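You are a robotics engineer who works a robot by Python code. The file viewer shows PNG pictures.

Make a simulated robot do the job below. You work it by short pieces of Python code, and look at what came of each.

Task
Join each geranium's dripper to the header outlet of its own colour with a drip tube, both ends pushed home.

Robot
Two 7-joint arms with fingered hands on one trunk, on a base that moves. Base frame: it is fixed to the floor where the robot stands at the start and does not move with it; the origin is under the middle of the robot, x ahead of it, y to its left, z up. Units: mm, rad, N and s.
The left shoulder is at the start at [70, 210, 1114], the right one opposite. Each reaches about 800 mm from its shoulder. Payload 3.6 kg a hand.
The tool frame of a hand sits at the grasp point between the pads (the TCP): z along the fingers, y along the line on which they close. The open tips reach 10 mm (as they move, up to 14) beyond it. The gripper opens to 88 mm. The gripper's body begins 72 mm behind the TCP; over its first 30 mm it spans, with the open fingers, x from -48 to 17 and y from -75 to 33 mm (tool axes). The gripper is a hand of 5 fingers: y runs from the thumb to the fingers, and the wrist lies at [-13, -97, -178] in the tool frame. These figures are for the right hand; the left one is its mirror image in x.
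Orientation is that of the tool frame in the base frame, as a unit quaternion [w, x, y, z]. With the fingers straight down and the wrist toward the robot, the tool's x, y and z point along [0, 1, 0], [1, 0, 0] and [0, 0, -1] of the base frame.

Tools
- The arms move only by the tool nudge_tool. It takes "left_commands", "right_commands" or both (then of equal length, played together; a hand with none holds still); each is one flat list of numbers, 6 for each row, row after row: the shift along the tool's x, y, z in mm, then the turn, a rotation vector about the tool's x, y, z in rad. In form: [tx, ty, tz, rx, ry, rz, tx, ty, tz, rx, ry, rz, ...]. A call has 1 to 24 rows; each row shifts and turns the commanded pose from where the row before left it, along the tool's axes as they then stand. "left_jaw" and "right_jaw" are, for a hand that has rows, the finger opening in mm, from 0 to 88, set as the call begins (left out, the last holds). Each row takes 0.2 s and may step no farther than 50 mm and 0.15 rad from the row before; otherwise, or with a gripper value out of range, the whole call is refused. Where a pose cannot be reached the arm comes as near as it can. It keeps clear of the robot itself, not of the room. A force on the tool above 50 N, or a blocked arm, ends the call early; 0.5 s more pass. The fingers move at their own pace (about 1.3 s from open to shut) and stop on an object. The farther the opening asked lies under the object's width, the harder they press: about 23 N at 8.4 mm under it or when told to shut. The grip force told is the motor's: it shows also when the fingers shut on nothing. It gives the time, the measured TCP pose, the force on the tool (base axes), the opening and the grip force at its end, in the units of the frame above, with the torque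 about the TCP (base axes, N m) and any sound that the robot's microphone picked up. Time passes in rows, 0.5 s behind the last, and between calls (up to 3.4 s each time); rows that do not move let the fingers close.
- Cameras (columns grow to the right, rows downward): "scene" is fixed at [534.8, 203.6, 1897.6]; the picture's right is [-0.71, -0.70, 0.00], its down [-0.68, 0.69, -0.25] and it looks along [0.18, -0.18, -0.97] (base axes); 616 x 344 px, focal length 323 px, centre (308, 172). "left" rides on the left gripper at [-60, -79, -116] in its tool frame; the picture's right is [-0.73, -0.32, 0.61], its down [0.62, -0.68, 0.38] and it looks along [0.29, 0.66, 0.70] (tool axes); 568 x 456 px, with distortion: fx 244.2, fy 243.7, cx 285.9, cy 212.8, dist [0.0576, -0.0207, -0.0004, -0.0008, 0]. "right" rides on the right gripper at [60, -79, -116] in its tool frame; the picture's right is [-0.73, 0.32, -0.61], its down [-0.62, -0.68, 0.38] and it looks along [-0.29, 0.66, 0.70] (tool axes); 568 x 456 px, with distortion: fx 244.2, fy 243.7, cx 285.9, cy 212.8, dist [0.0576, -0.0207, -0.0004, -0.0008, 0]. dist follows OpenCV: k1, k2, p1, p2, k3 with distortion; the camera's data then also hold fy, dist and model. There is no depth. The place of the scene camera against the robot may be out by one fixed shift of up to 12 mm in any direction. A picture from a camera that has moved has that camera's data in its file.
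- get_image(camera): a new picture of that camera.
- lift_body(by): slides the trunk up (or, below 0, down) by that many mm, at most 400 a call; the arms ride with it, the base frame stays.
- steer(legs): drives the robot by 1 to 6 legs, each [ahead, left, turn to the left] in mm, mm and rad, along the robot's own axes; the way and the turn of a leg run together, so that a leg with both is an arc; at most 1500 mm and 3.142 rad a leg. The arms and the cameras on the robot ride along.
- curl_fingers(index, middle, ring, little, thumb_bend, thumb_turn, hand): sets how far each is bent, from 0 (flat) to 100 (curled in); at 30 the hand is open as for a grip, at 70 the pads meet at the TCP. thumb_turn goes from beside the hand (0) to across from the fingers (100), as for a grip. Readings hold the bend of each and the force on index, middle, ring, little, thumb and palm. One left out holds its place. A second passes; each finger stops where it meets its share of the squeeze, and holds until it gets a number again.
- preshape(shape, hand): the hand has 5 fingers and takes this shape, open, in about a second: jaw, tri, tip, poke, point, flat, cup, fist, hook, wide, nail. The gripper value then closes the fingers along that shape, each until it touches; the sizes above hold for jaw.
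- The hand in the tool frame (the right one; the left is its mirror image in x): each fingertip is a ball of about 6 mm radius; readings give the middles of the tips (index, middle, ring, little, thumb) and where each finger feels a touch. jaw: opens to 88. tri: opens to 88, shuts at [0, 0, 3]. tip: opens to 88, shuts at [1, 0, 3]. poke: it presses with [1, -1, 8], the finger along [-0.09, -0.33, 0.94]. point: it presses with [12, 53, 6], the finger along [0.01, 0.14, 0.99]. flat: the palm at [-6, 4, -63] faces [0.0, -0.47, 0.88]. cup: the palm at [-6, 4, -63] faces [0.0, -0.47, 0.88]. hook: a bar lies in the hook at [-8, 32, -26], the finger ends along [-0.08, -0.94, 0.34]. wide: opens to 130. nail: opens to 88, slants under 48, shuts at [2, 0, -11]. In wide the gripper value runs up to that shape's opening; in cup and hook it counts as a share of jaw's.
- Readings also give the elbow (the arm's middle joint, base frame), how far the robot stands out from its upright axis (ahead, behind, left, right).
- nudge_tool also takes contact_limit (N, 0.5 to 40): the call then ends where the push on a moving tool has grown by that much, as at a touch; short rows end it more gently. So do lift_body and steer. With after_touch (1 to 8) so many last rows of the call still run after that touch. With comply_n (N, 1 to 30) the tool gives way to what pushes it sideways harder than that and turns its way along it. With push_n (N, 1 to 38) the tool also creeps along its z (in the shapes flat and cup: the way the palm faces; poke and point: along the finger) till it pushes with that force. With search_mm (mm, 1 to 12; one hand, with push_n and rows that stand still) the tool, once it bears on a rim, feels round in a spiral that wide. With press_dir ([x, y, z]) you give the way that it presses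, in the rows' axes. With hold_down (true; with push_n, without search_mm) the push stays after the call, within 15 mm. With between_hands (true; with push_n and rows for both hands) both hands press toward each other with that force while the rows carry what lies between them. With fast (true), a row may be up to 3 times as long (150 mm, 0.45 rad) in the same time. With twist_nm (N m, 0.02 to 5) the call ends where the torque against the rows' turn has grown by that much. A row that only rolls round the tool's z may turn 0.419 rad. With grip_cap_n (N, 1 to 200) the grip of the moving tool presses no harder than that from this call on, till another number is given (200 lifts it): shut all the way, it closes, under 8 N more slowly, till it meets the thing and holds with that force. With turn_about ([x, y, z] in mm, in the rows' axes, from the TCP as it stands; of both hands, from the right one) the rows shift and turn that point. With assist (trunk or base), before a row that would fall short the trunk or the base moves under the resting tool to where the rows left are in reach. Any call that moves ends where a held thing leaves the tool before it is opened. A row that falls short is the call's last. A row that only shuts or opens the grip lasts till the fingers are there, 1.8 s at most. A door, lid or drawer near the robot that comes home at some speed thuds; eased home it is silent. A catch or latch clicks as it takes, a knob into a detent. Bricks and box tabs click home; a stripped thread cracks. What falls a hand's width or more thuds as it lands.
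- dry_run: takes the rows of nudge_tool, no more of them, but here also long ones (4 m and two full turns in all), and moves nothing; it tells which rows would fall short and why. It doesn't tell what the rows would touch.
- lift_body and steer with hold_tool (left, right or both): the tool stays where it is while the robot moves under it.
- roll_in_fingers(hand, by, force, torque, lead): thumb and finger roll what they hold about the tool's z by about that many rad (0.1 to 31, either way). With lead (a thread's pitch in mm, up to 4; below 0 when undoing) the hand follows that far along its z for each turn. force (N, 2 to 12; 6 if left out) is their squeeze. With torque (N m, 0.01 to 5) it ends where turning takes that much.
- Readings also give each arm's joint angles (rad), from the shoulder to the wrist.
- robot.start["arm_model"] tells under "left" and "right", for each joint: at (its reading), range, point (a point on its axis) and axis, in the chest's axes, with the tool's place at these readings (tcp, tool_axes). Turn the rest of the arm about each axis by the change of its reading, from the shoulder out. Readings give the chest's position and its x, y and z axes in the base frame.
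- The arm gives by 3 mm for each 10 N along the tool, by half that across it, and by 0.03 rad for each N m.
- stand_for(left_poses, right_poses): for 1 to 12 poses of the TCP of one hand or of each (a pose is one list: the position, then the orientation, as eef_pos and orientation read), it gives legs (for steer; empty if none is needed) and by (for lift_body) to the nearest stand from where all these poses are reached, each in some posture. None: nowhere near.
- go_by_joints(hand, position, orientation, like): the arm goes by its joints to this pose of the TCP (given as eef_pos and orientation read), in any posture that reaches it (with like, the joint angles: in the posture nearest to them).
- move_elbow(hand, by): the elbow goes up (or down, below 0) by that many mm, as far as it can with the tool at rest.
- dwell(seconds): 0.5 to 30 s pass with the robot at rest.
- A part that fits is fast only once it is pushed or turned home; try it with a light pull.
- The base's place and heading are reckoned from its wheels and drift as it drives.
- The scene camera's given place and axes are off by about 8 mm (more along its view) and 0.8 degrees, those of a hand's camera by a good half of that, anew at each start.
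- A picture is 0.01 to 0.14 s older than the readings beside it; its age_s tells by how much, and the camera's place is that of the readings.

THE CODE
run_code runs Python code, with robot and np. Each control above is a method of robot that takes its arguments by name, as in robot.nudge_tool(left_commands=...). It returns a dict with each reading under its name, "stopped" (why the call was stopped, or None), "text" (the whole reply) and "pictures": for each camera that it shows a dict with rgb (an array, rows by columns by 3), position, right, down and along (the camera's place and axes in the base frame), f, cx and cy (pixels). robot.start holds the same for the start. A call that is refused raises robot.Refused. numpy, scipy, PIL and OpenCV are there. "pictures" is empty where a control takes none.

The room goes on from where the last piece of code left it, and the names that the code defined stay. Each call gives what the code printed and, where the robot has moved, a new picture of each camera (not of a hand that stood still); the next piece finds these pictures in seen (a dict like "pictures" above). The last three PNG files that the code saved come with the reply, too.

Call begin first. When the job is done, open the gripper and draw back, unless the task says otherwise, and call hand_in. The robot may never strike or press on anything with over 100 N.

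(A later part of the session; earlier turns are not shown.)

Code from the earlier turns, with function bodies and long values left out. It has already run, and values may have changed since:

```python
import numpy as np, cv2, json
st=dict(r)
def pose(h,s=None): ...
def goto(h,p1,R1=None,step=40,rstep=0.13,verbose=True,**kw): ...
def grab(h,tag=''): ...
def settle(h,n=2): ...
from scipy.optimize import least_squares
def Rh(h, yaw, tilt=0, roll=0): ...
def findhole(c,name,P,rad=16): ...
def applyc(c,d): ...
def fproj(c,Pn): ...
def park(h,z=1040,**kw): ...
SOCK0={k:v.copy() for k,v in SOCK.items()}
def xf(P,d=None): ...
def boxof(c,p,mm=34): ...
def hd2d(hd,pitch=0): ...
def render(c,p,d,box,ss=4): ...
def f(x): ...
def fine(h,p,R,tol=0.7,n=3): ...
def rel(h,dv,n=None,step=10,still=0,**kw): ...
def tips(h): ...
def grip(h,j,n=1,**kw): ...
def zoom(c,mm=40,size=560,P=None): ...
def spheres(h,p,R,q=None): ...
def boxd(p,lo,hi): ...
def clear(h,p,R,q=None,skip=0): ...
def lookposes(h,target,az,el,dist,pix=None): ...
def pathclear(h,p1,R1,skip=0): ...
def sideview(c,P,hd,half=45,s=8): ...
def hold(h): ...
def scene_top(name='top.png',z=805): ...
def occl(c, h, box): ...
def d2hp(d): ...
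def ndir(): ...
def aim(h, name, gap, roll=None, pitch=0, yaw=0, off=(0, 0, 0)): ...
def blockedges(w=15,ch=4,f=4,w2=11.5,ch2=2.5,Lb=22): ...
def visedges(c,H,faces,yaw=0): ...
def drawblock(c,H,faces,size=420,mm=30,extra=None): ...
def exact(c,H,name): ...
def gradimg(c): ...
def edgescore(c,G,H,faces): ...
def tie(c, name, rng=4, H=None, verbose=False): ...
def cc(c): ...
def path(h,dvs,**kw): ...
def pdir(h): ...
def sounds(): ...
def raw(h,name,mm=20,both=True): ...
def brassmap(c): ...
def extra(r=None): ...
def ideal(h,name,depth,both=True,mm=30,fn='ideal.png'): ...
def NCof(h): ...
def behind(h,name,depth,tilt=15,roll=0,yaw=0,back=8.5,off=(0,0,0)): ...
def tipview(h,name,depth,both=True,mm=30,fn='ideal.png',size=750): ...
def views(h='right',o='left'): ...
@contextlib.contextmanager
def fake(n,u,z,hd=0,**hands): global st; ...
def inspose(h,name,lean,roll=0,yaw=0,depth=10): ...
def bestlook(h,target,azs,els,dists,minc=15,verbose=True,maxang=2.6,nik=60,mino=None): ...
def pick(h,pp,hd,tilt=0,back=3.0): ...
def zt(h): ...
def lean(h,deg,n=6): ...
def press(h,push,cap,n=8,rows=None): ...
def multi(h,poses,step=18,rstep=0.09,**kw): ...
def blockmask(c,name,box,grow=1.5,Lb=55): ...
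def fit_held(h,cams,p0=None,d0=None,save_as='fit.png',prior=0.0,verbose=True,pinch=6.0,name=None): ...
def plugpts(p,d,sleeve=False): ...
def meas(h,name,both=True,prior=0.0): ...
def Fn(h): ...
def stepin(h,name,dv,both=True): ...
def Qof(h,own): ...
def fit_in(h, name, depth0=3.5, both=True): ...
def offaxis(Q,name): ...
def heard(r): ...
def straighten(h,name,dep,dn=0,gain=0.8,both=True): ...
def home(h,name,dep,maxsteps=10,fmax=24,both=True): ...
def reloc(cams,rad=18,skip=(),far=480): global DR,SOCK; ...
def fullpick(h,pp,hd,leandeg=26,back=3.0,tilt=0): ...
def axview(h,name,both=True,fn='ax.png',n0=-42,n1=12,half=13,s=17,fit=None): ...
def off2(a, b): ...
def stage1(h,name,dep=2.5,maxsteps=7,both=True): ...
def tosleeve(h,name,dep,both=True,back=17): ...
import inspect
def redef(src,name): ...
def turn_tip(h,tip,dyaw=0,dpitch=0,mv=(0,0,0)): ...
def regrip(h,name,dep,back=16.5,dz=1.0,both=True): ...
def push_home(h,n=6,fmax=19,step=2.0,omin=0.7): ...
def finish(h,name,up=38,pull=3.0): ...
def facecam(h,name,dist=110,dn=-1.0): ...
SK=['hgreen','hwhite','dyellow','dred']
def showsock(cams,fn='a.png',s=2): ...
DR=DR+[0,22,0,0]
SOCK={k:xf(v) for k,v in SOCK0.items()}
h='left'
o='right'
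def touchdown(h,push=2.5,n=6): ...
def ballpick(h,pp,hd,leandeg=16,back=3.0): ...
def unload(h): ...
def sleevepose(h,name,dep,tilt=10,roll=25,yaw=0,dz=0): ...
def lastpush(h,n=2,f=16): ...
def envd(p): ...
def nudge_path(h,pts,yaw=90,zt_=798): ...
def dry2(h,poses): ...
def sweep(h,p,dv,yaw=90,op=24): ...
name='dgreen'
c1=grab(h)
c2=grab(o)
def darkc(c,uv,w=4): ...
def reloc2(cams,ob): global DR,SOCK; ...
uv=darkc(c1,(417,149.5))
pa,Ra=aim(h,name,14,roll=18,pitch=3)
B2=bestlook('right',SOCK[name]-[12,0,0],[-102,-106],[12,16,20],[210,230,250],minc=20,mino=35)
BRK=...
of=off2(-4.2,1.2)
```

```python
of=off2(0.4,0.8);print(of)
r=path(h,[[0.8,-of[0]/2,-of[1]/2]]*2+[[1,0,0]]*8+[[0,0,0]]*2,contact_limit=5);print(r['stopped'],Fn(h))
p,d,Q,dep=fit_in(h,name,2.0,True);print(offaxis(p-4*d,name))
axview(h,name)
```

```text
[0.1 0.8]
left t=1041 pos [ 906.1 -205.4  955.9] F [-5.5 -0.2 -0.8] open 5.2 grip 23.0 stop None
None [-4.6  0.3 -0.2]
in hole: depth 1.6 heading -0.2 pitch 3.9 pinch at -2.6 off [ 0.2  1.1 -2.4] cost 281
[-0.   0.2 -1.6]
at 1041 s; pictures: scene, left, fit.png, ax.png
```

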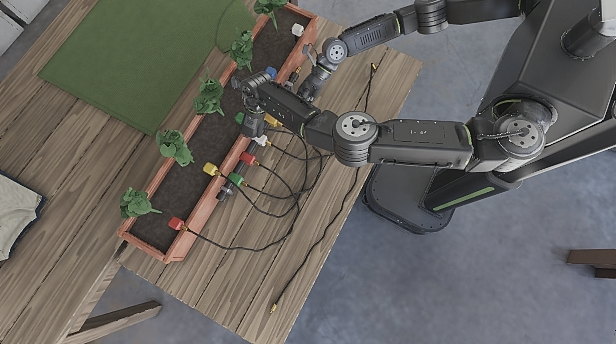

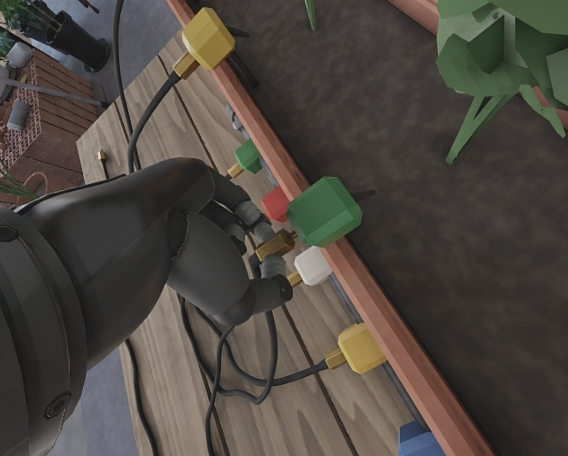

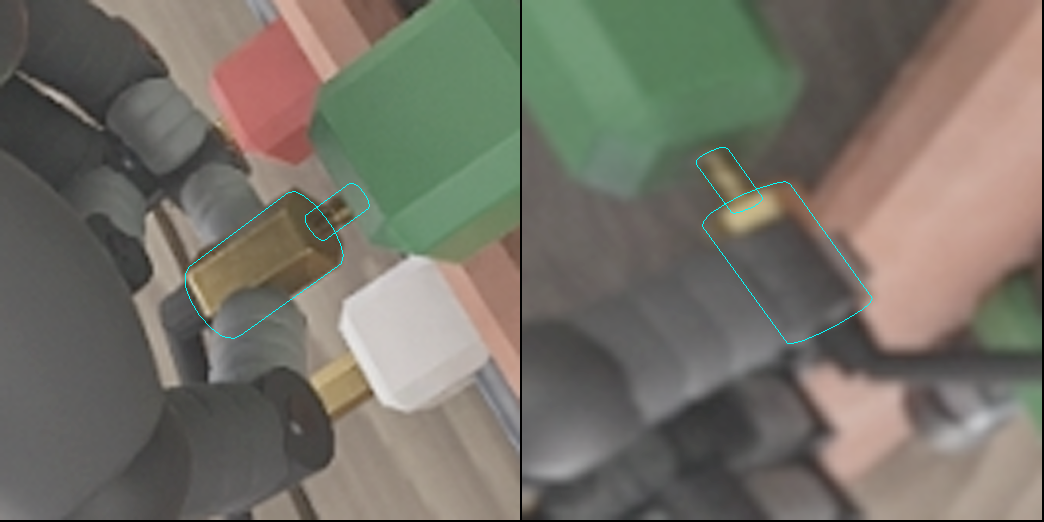

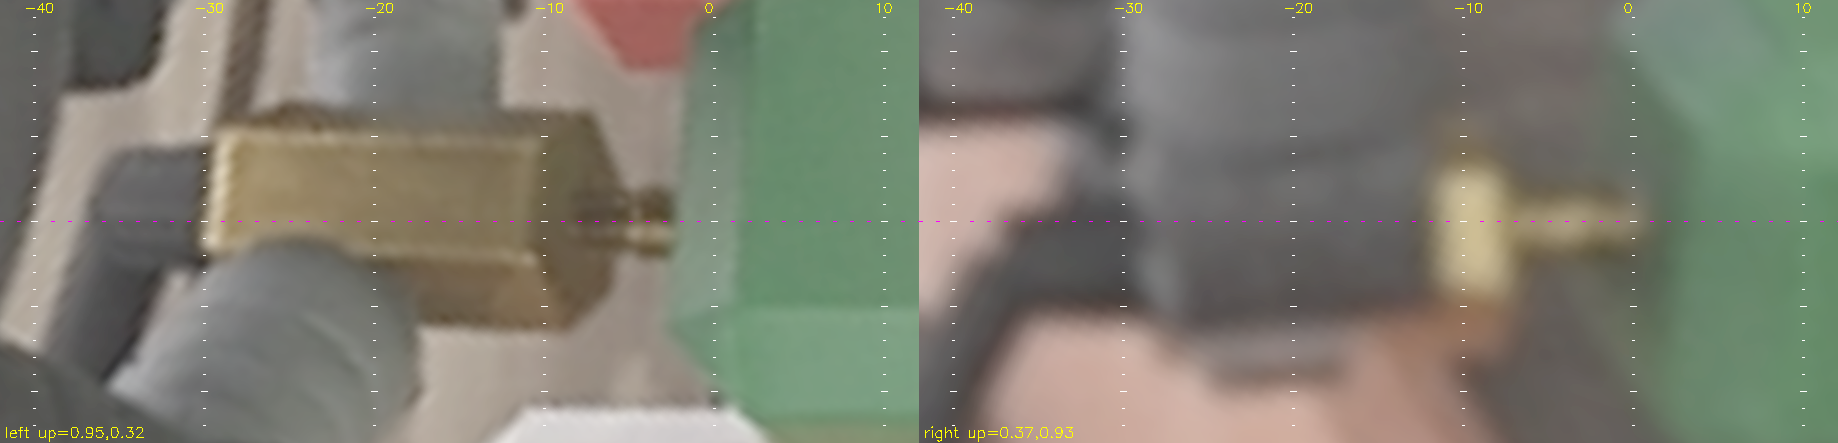

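```python
dep=stage1(h,name,2.0,maxsteps=6)
p,d,Q,dep=fit_in(h,name,dep,True)
axview(h,name)
```

```text
in hole: depth 1.4 heading -0.5 pitch 4.0 pinch at -2.4 off [ 0.2  1.  -2.4] cost 283
left t=1042 pos [ 907.5 -204.6  957.5] F [-6.5  0.5 -1.6] open 5.2 grip 22.9 stop None
   moved [ 0.8 -0.3  1.5] F [-5.4  0.3 -1.3] []
in hole: depth 2.5 heading -0.2 pitch -1.3 pinch at -2.9 off [-0.1  1.7 -4.1] cost 281
left t=1043 pos [ 908.  -207.1  955.8] F [-8.1  1.2 -1. ] open 5.2 grip 22.7 stop None
   moved [ 2.  -0.1 -0.5] F [-7.5  0.8 -0.7] []
in hole: depth 3.9 heading 1.9 pitch -0.7 pinch at -2.6 off [-0.1  1.1 -2.4] cost 237
left t=1044 pos [ 908.9 -206.7  957. ] F [-10.6   0.   -0.9] open 5.2 grip 22.5 stop None
   moved [ 2.   0.6 -0.2] F [-11.   -0.   -0.8] []
in hole: depth 4.6 heading 1.9 pitch -0.9 pinch at -2.6 off [-0.1  1.4 -3.4] cost 225
left t=1045 pos [ 910.5 -206.   956.3] F [-14.4  -2.    0.3] open 5.2 grip 22.6 stop None
   moved [ 2.   0.6 -0.3] F [-13.5  -1.8   0.4] []
in hole: depth 5.2 heading 2.0 pitch -2.0 pinch at -1.7 off [-0.2  1.4 -3.6] cost 235
left t=1046 pos [ 912.9 -207.1  956.1] F [-13.8  -3.4   2.3] open 5.2 grip 22.9 stop None
   moved [ 2.   0.6 -0.6] F [-14.5  -2.6   1.6] []
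in hole: depth 4.9 heading -1.3 pitch 4.7 pinch at -0.0 off [ 0.3  0.9 -2.9] cost 248
left t=1047 pos [ 914.1 -207.2  956.9] F [-12.8  -2.9  -0.2] open 5.2 grip 23.7 stop None
   moved [ 0.8 -0.5  1.5] F [-13.8  -3.4   0. ] []
in hole: depth 4.5 heading -2.8 pitch 6.3 pinch at 1.6 off [ 0.3  0.8 -2.6] cost 216
at 1047 s; pictures: scene, left, fit.png, ax.png
```

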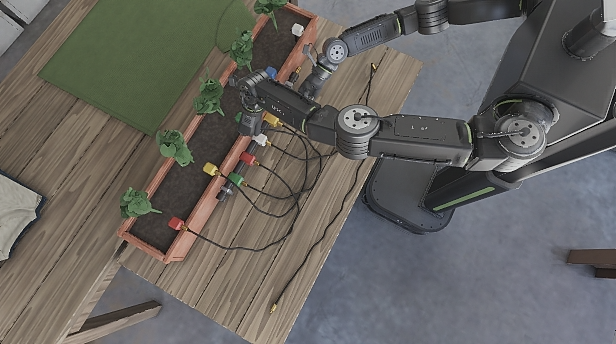

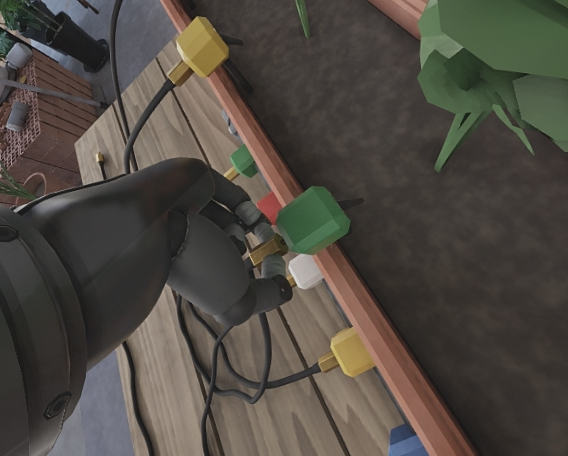

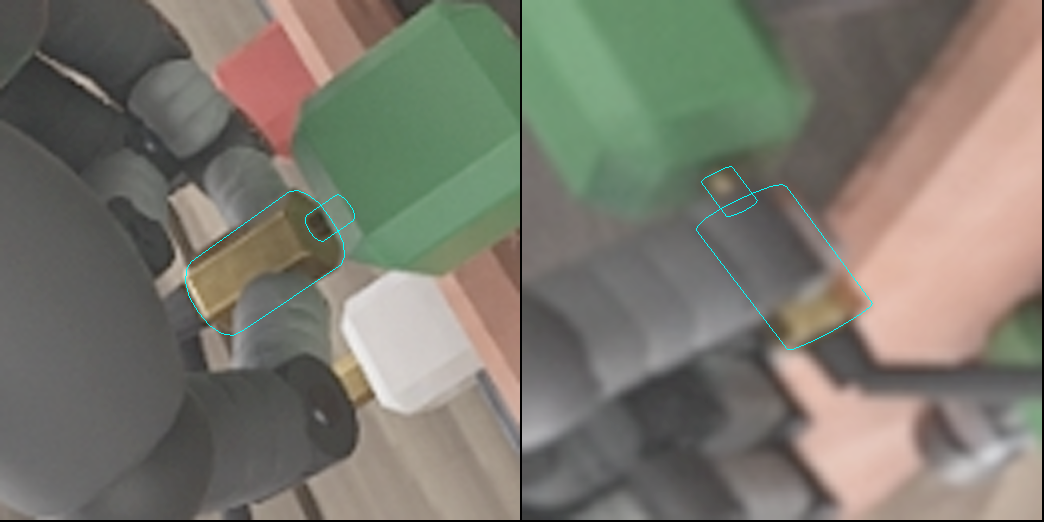

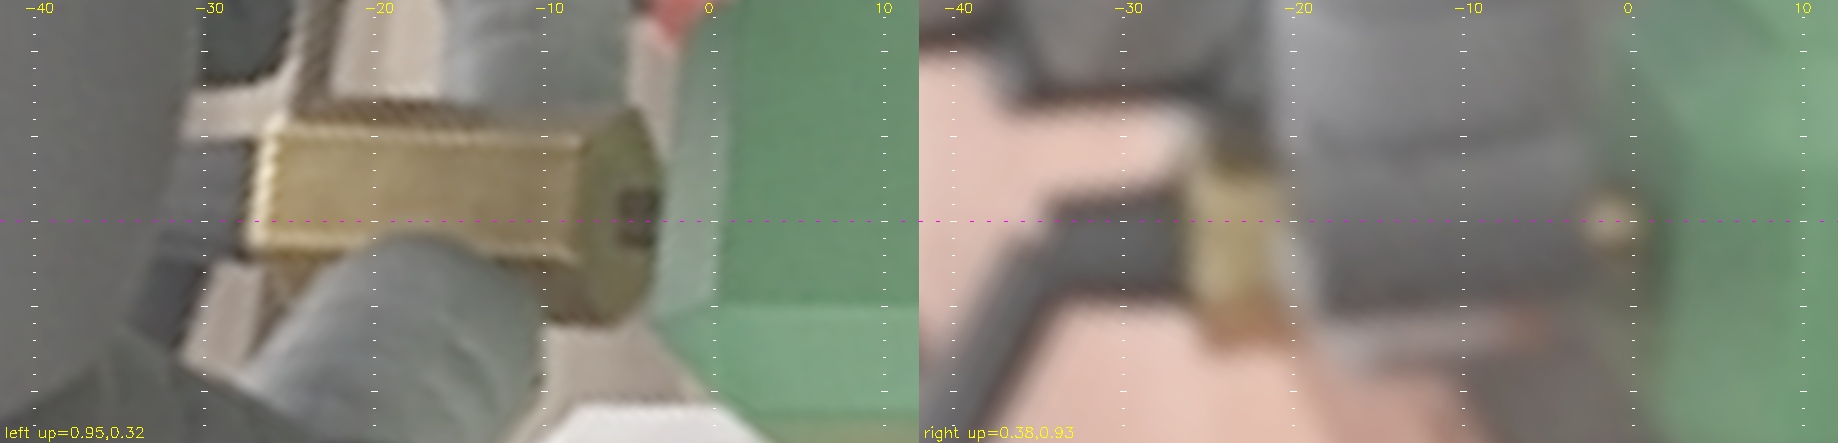

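```python
unload(h)
grip(h,17,n=1,grip_cap_n=200)
ps,Rs=sleevepose(h,name,5.3,10,20)
print(ps,pose(h)[0])
goto(h,ps,Rs,step=5,rstep=0.04);settle(h,2)
p,d,Q,dep=fit_in(h,name,5,True)
print((tips(h)[[0,4]]-SOCK[name]).round(1))
axview(h,name,n0=-48,n1=6)
```

```text
left t=1048 pos [ 911.7 -208.   956.9] F [-3.2 -2.5 -0.3] open 5.4 grip 22.9 stop None
left t=1049 pos [ 912.2 -207.1  956.7] F [-0.1  0.1 -0.2] open 18.2 grip 0.0 stop None
   tips [-2.1, 15.6, -10.5] [-2.1, -14.4, -12.0] ff [0.0, 0.0, 0.1, 0.0, 0.1, 0.0]
[ 895.4 -210.7  958.5] [ 912.2 -207.1  956.7]
left t=1050 pos [ 893.4 -210.8  957.7] F [ 0.2 -0.4  0.4] open 18.2 grip 0.0 stop None
   err [-2.  -0.2 -0.8] rot 0.008
in hole: depth 4.5 heading 1.4 pitch 3.1 pinch at -18.9 off [-0.  -2.   1.2] cost 272
[[-35.4  14.2  -7. ]
 [-35.8 -13.5   4.5]]
at 1051 s; pictures: scene, left, fit.png, ax.png
```

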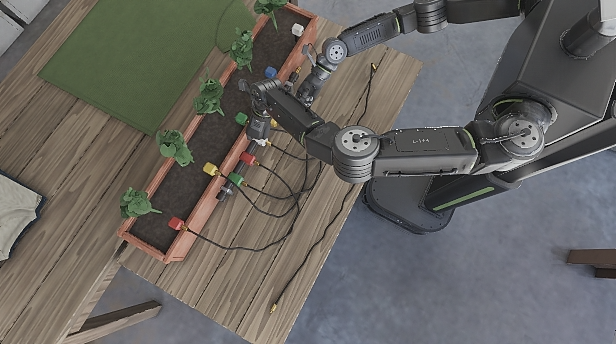

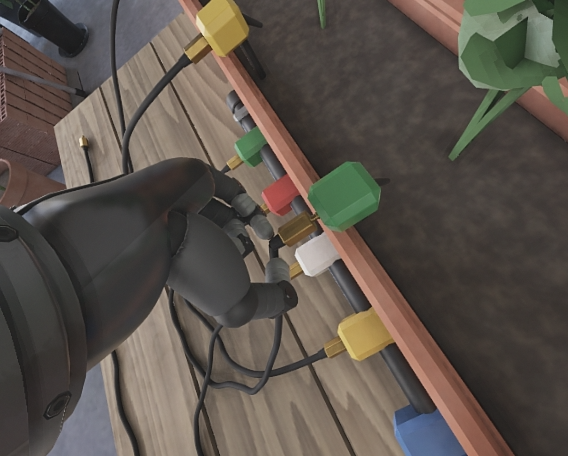

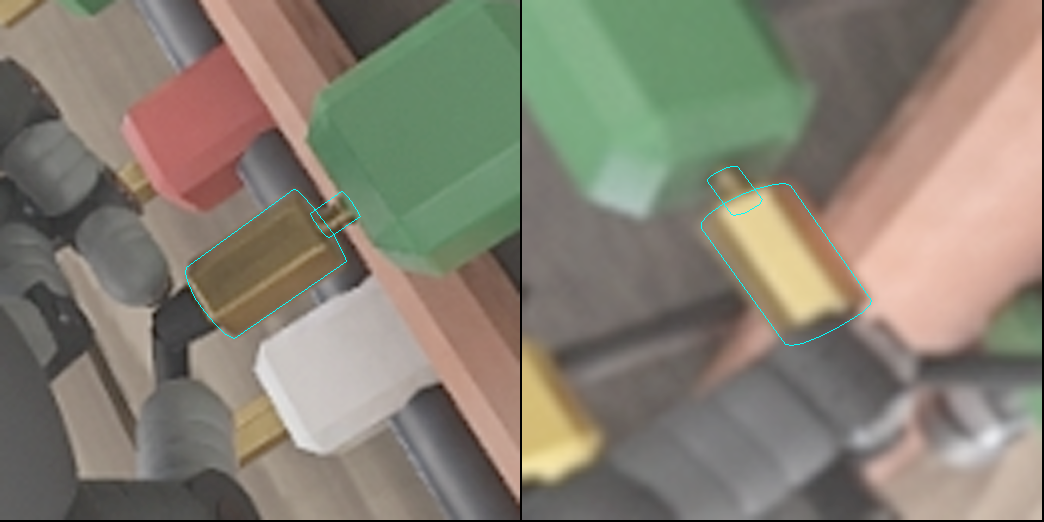

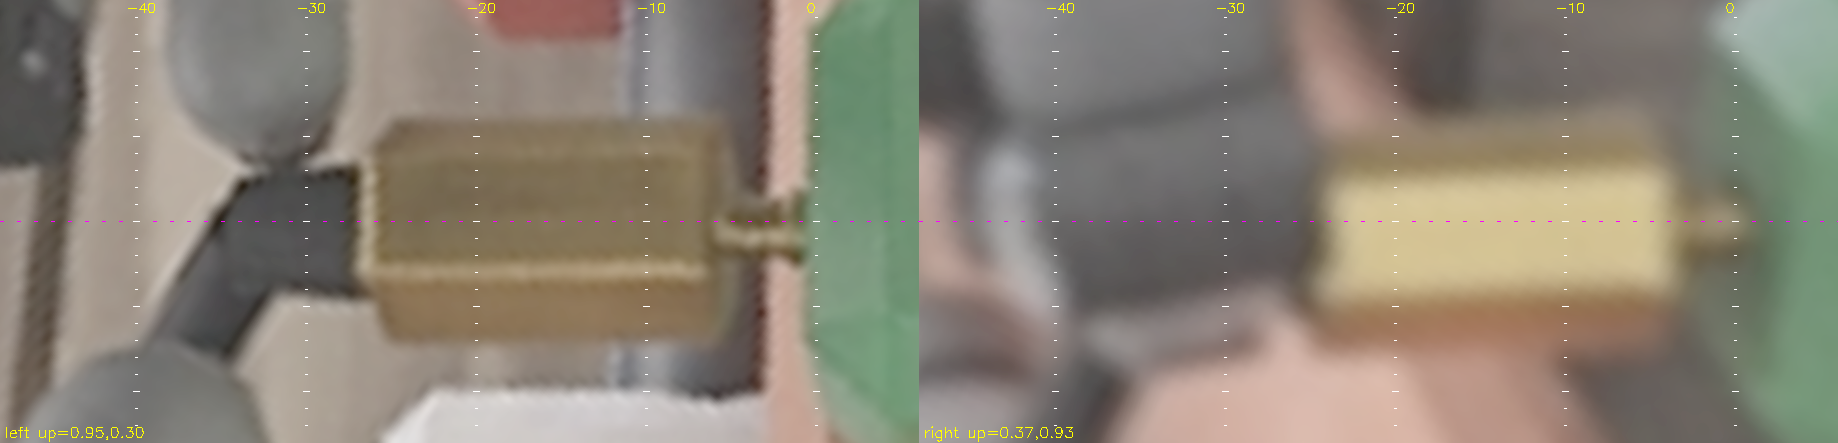

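```python
rel(h,[1.8,1.9,-0.2],n=1,still=2)
grip(h,0,n=5,grip_cap_n=5);hold(h)
grip(h,0,n=2,grip_cap_n=13);hold(h);st.pop(h+'_mean force',None)
p,d,Q,dep=fit_in(h,name,5,True)
axview(h,name,n0=-48,n1=6)
```

```text
left t=1052 pos [ 896.2 -208.8  958.4] F [0.2 1.  0.7] open 18.2 grip 0.1 stop None
left t=1054 pos [ 896.  -208.8  958.5] F [-1.5 -1.2  1. ] open 3.5 grip 4.9 stop None
   tips [-2.9, 5.8, -10.4] [-2.2, -10.1, -12.2] ff [2.8, 0.1, 0.0, 0.0, 2.8, 0.1]
   tips [-2.9, 5.8, -10.4] [-2.2, -10.1, -12.2] ff [2.8, 0.1, 0.0, 0.0, 2.8, 0.1] ['left_touch: [[-3.7, 2.6, -10.5], -, -, -, [-2.6, -5.8, -9.3]]']
left t=1055 pos [ 895.8 -208.6  958.7] F [-0.3 -0.3  0.8] open 1.6 grip 13.1 stop None
   tips [-3.7, 4.5, -10.3] [-1.9, -9.5, -11.2] ff [6.2, 0.0, 0.0, 0.0, 6.5, 0.0]
   tips [-3.7, 4.5, -10.3] [-1.9, -9.5, -11.2] ff [6.2, 0.0, 0.0, 0.0, 6.5, 0.0] ['left_touch: [[-2.8, 2.7, -9.8], -, -, -, [-3.3, -5.3, -10.5]]']
in hole: depth 4.2 heading 2.7 pitch 3.3 pinch at -17.4 off [-0.2  1.7  1.3] cost 264
at 1055 s; pictures: scene, left, fit.png, ax.png
```

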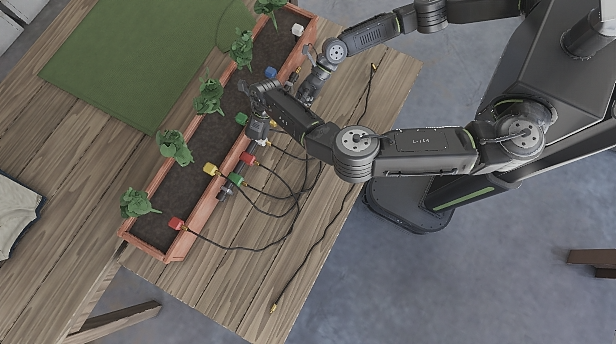

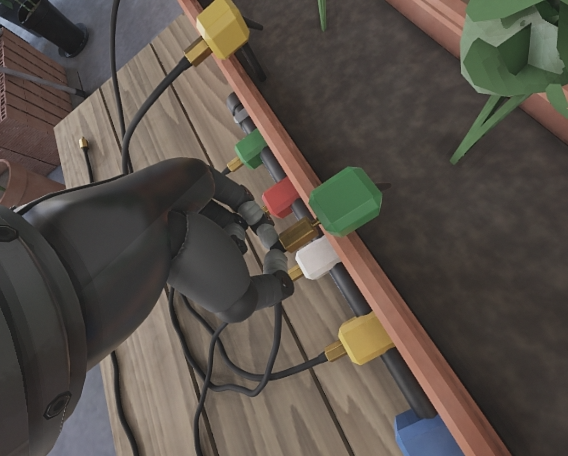

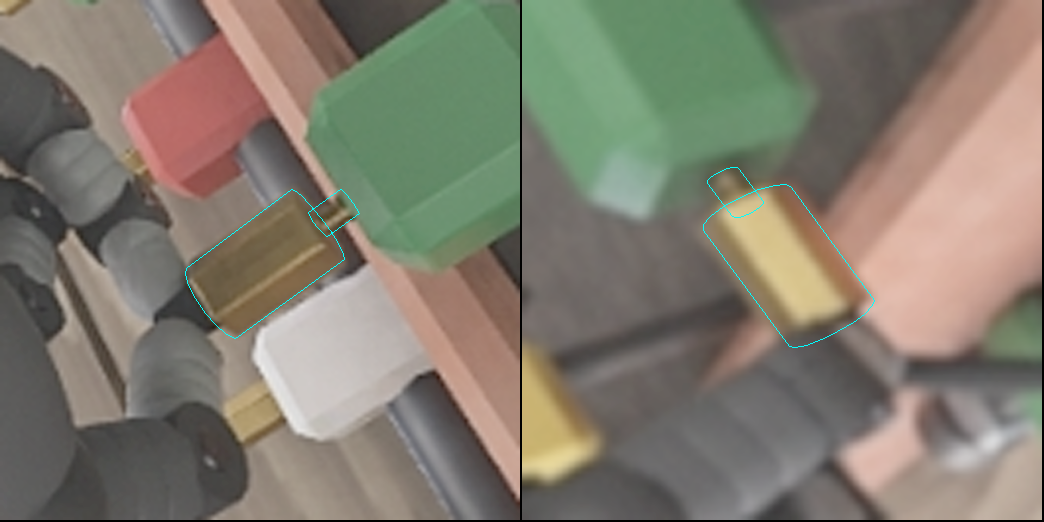

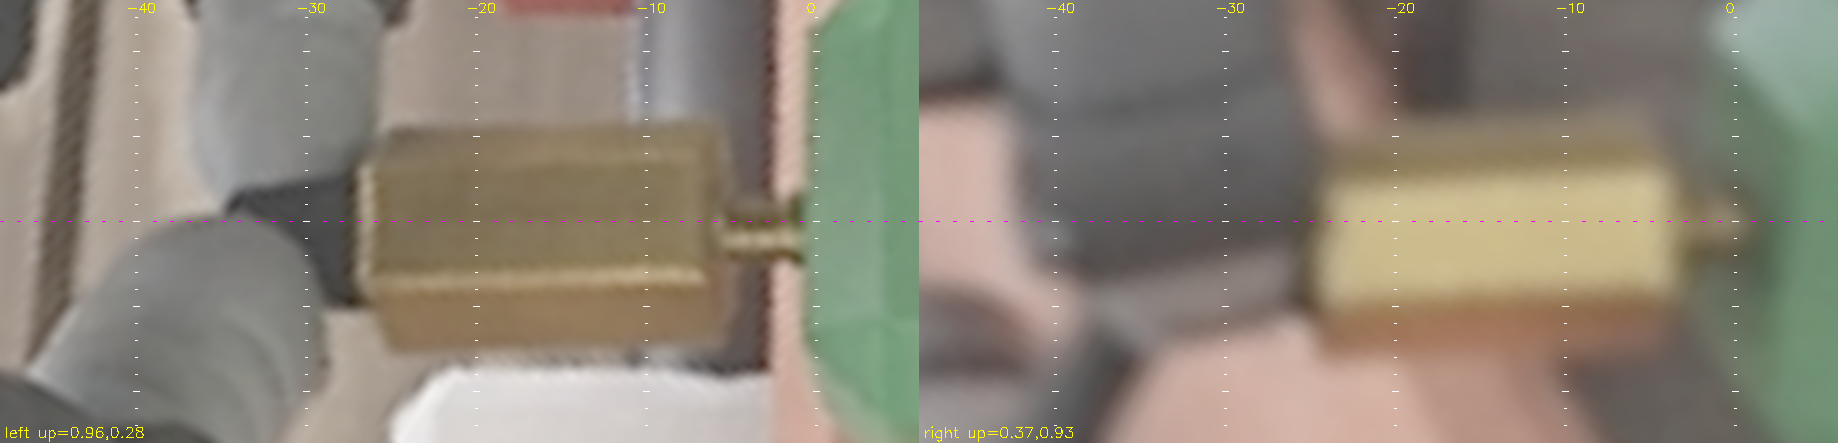

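```python
redef(inspect.getsource(home).replace("if r['stopped'] or F[0]<-fmax","if r['stopped'] or st[h+'_opening']<0.7 or F[0]<-fmax"),'home')
sn,dep=home(h,name,4.5,maxsteps=6,fmax=18)
print(sn,dep);hold(h)
axview(h,name,n0=-48,n1=6)
```

```text
in hole: depth 4.2 heading 2.8 pitch 2.9 pinch at -17.4 off [-0.1  1.8  1. ] cost 270
left t=1056 pos [ 895.6 -207.2  959.3] F [-3.6 -0.3 -0.4] open 1.1 grip 13.0 stop None
   moved [0.7 1.2 1.3] F [-3.6 -0.4 -0.1] []
in hole: depth 4.4 heading 0.7 pitch 1.9 pinch at -16.6 off [-0.1  1.3  2.9] cost 276
left t=1056 pos [ 895.8 -205.9  960.6] F [-6.1  0.5  0.1] open 1.0 grip 13.1 stop None
   moved [2.  0.2 0.9] F [-6.1 -0.5 -0.2] []
in hole: depth 4.6 heading 1.1 pitch -1.6 pinch at -16.5 off [-0.   2.   0.7] cost 275
left t=1057 pos [ 898.5 -207.1  960. ] F [-10.7   0.7  -0.4] open 1.0 grip 13.1 stop None
   moved [ 2.   0.4 -0.7] F [-10.5   0.4   0.2] []
in hole: depth 5.1 heading -0.9 pitch 2.5 pinch at -14.9 off [-0.   1.6  1.7] cost 253
left t=1058 pos [ 898.5 -205.8  959.9] F [-11.3   0.9  -1. ] open 0.7 grip 13.0 stop None
   moved [ 2.  -0.5  1.1] F [-10.5   1.   -0.1] []
in hole: depth 4.9 heading -0.4 pitch 1.0 pinch at -13.5 off [-0.   1.8  2.5] cost 265
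left t=1059 pos [ 900.6 -206.3  960.8] F [-14.8   1.7   0.4] open 0.7 grip 12.7 stop None
   moved [ 2.  -0.2  0.5] F [-13.5   1.3  -1. ] []
in hole: depth 5.6 heading -1.4 pitch -0.6 pinch at -13.7 off [0.1 2.  1. ] cost 272
left t=1060 pos [ 900.7 -205.7  962. ] F [-16.2   1.4  -0.7] open 0.7 grip 13.2 stop None
   moved [ 2.  -0.7 -0.3] F [-16.1   1.1  -0.5] []
in hole: depth 5.8 heading -0.0 pitch -1.4 pinch at -13.4 off [0.  1.9 2. ] cost 254
False 5.814587714974002
   tips [-2.8, 5.6, -10.1] [-0.1, -9.1, -11.8] ff [15.7, 0.0, 0.1, 0.0, 7.6, 0.1] ['left_touch: [[-4.6, 1.9, -6.9], -, -, -, [0.1, -4.2, -9.3]]']
at 1060 s; pictures: scene, left, fit.png, ax.png
```

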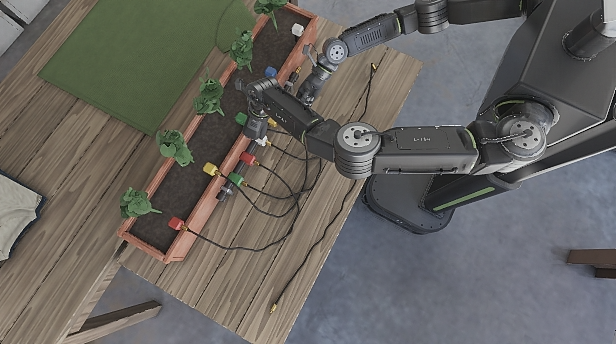

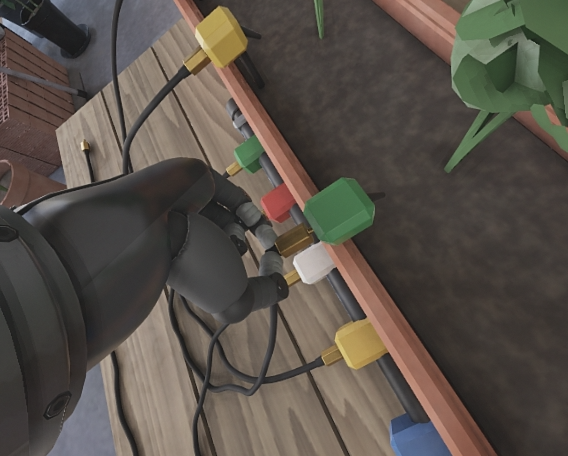

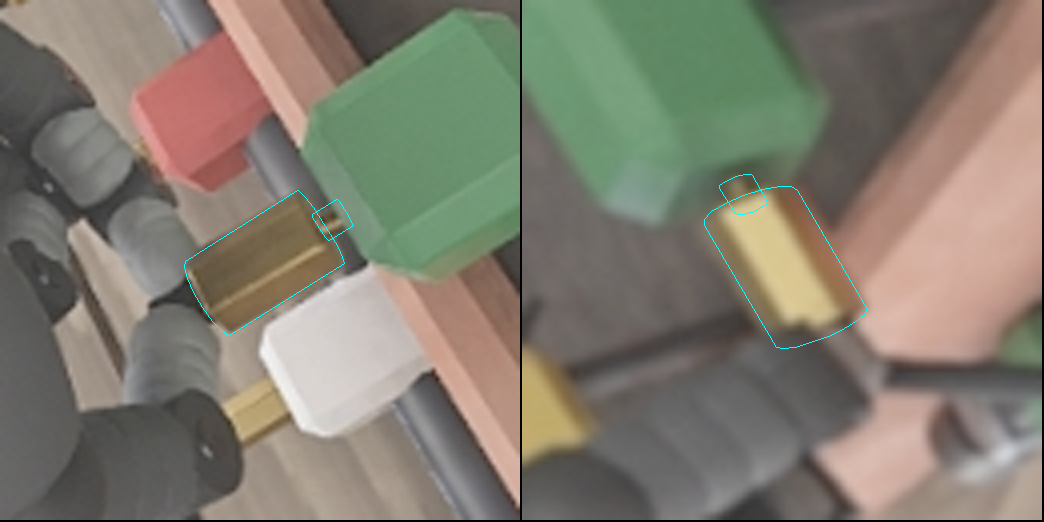

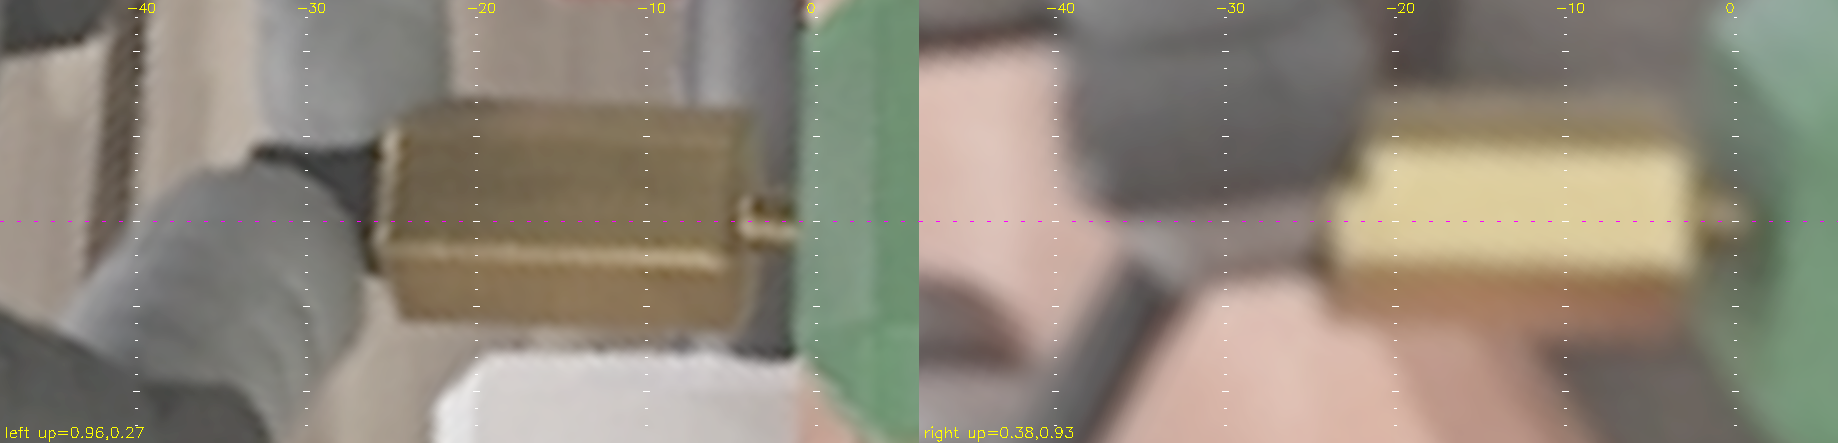

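```python
st.pop(h+'_mean force',None)
r=path(h,[[0.5,-0.45,-0.35]]*2+[[0,0,0]]*3);print(Fn(h),heard(r))
p,d,Q,dep=fit_in(h,name,6.3,True);hold(h)
axview(h,name,n0=-48,n1=6)
```

```text
left t=1061 pos [ 903.9 -207.7  961.2] F [-11.    1.2  -1. ] open 0.7 grip 13.1 stop None
[-11.4   2.   -0.5] ['heard: snap']
in hole: depth 9.1 heading 4.3 pitch -0.6 pinch at -12.8 off [-0.2  2.5  1.1] cost 225
   tips [-2.8, 5.6, -10.1] [-0.1, -9.1, -11.8] ff [12.7, 0.0, 0.0, 0.0, 7.9, 0.1] ['left_touch: [[-4.1, 2.0, -8.3], -, -, -, [-0.6, -4.8, -9.8]]', 'heard: snap']
at 1061 s; pictures: scene, left, fit.png, ax.png
```

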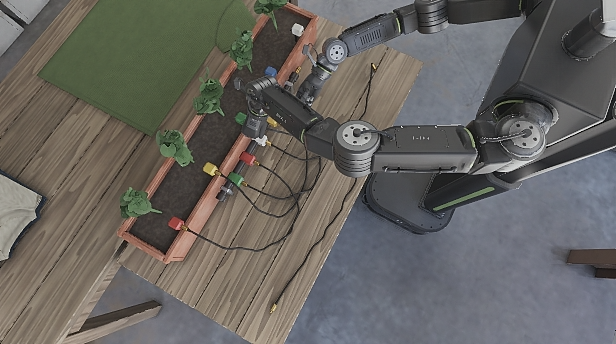

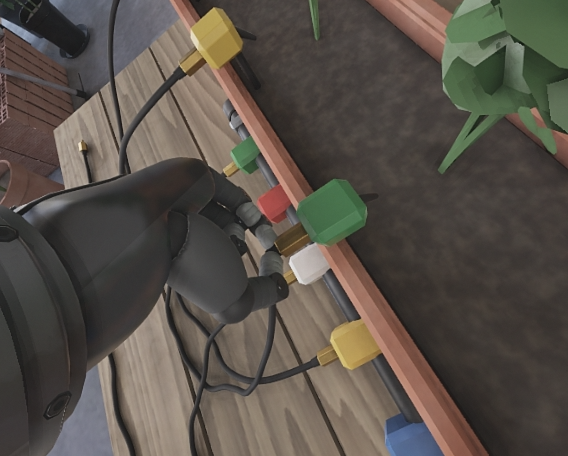

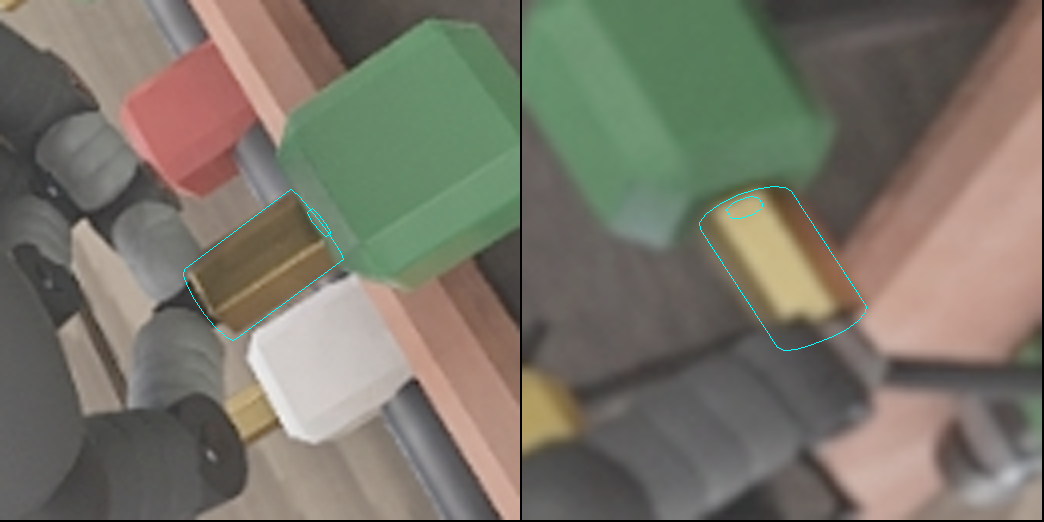

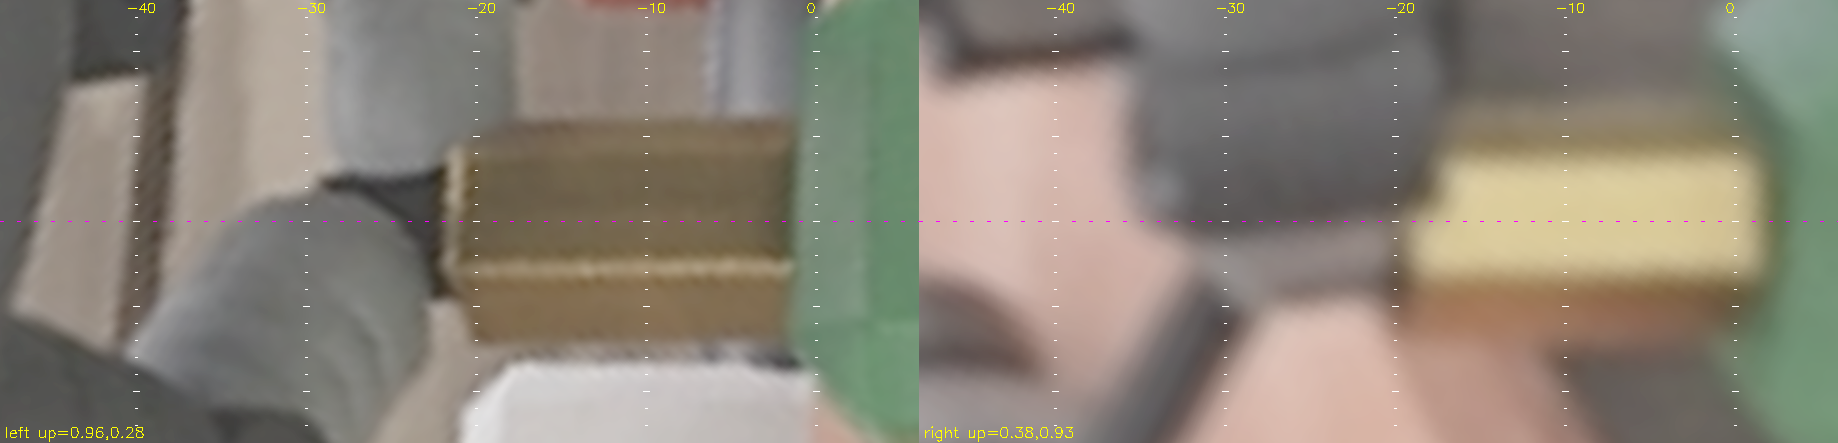

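```python
lastpush(h,2,15)
finish(h,name)
p,d,Q,dep=fit_in(h,name,9.5,True)
```

```text
left t=1062 pos [ 904.2 -207.5  961. ] F [-16.7   1.    0.3] open 0.7 grip 13.0 stop None
[-15.9   1.6  -0.1] []
left t=1063 pos [ 903.6 -208.   959.8] F [-1.9  1.6  1.5] open 1.5 grip 12.9 stop None
[-3.   2.   1.5] []
left t=1064 pos [ 901.9 -206.8  960.7] F [ 1.7  1.4 -0.6] open 1.3 grip 12.6 stop None
[ 2.3  1.7 -0.1] []
left t=1065 pos [ 901.4 -207.9  961. ] F [ 0.2  0.3 -0.3] open 26.5 grip 0.0 stop None
   tips [-1.1, 19.0, -10.8] [-2.1, -20.4, -11.7] ff [0.1, 0.0, 0.0, 0.1, 0.1, 0.0]
left t=1066 pos [ 894.9 -207.2  960.3] F [ 0.8 -0.2 -0.3] open 26.5 grip 0.0 stop None
in hole: depth 9.3 heading 3.3 pitch -0.1 pinch at -21.9 off [-0.1  2.2  1.2] cost 255
at 1066 s; pictures: scene, left, ax.png, fit.png
```

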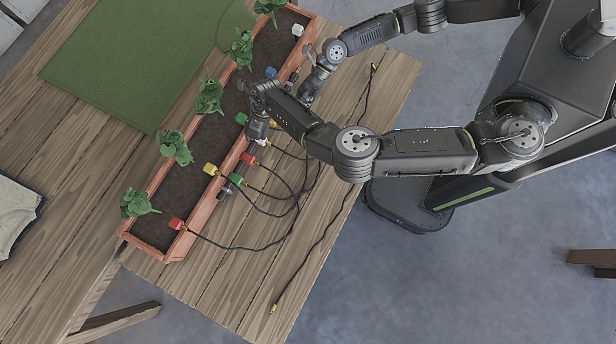

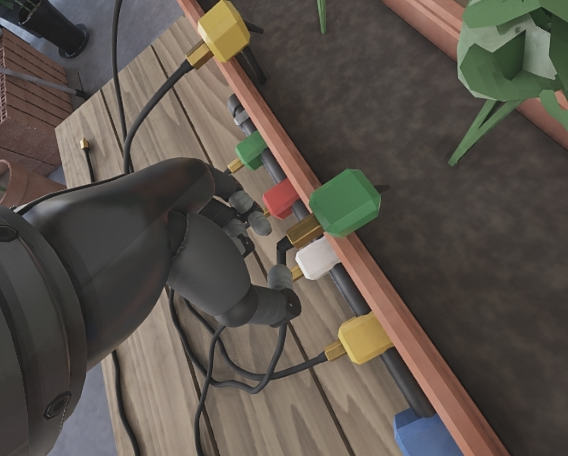

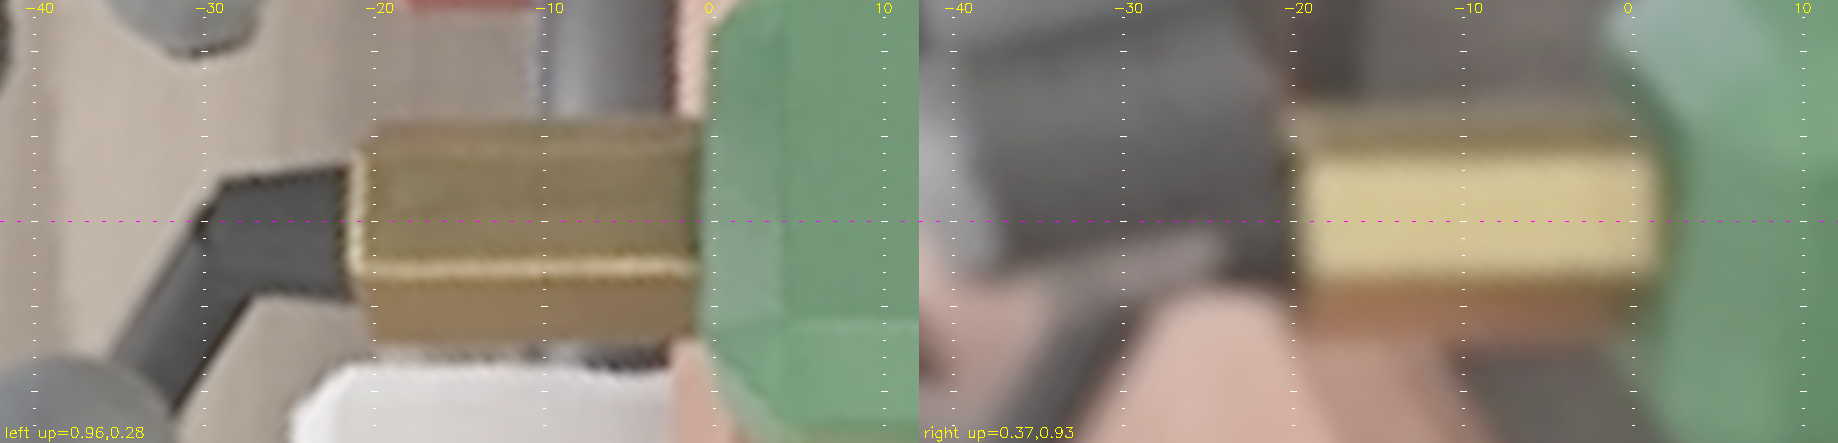

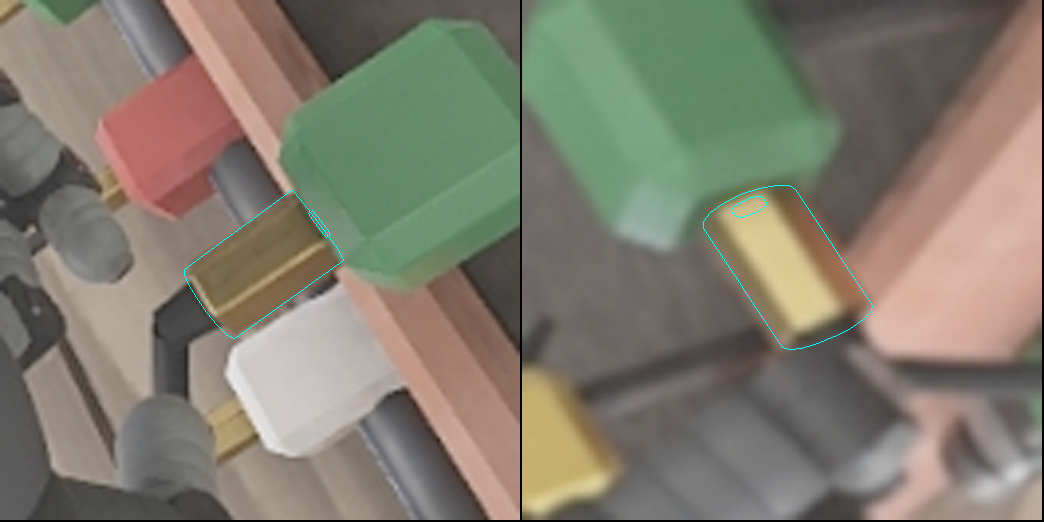

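```python
SK.append('dgreen')
rel(h,[-22,12,38],step=12);rel(h,[-60,0,30],step=20)
goto(o,BRK[0]+[-50,-180,70],BRK[1]);park(o)
print(np.round(st[o+'_joint angles'],2))
goto(h,[690,-60,1060],Rh(h,70,20,-10))
scene_top()
```

```text
left t=1067 pos [ 871.8 -194.2  998.8] F [1.  0.3 0.7] open 26.5 grip 0.0 stop None
left t=1069 pos [ 814.4 -196.  1029.1] F [ 0.6 -0.7  0.1] open 26.5 grip 0.0 stop None
right t=1070 pos [ 770.4 -495.9 1031.3] F [-0.2  0.3  0.1] open 26.9 grip 0.1 stop None
   err [0.9 2.9 0.6] rot 0.003
right t=1074 pos [ 732.2 -775.9 1039. ] F [-0.4 -0.4  0.5] open 26.9 grip 0.0 stop None
   err [-1.5 -3.2 -1. ] rot 0.009
[ 1.2  1.4 -1.5  2.3  0.6 -0.8  1.5]
left t=1077 pos [ 689.   -59.2 1059.1] F [-0.3  0.3 -0.1] open 26.5 grip 0.1 stop None
   err [-1.   0.8 -0.9] rot 0.008
at 1077 s; pictures: scene, right, left, top.png
```

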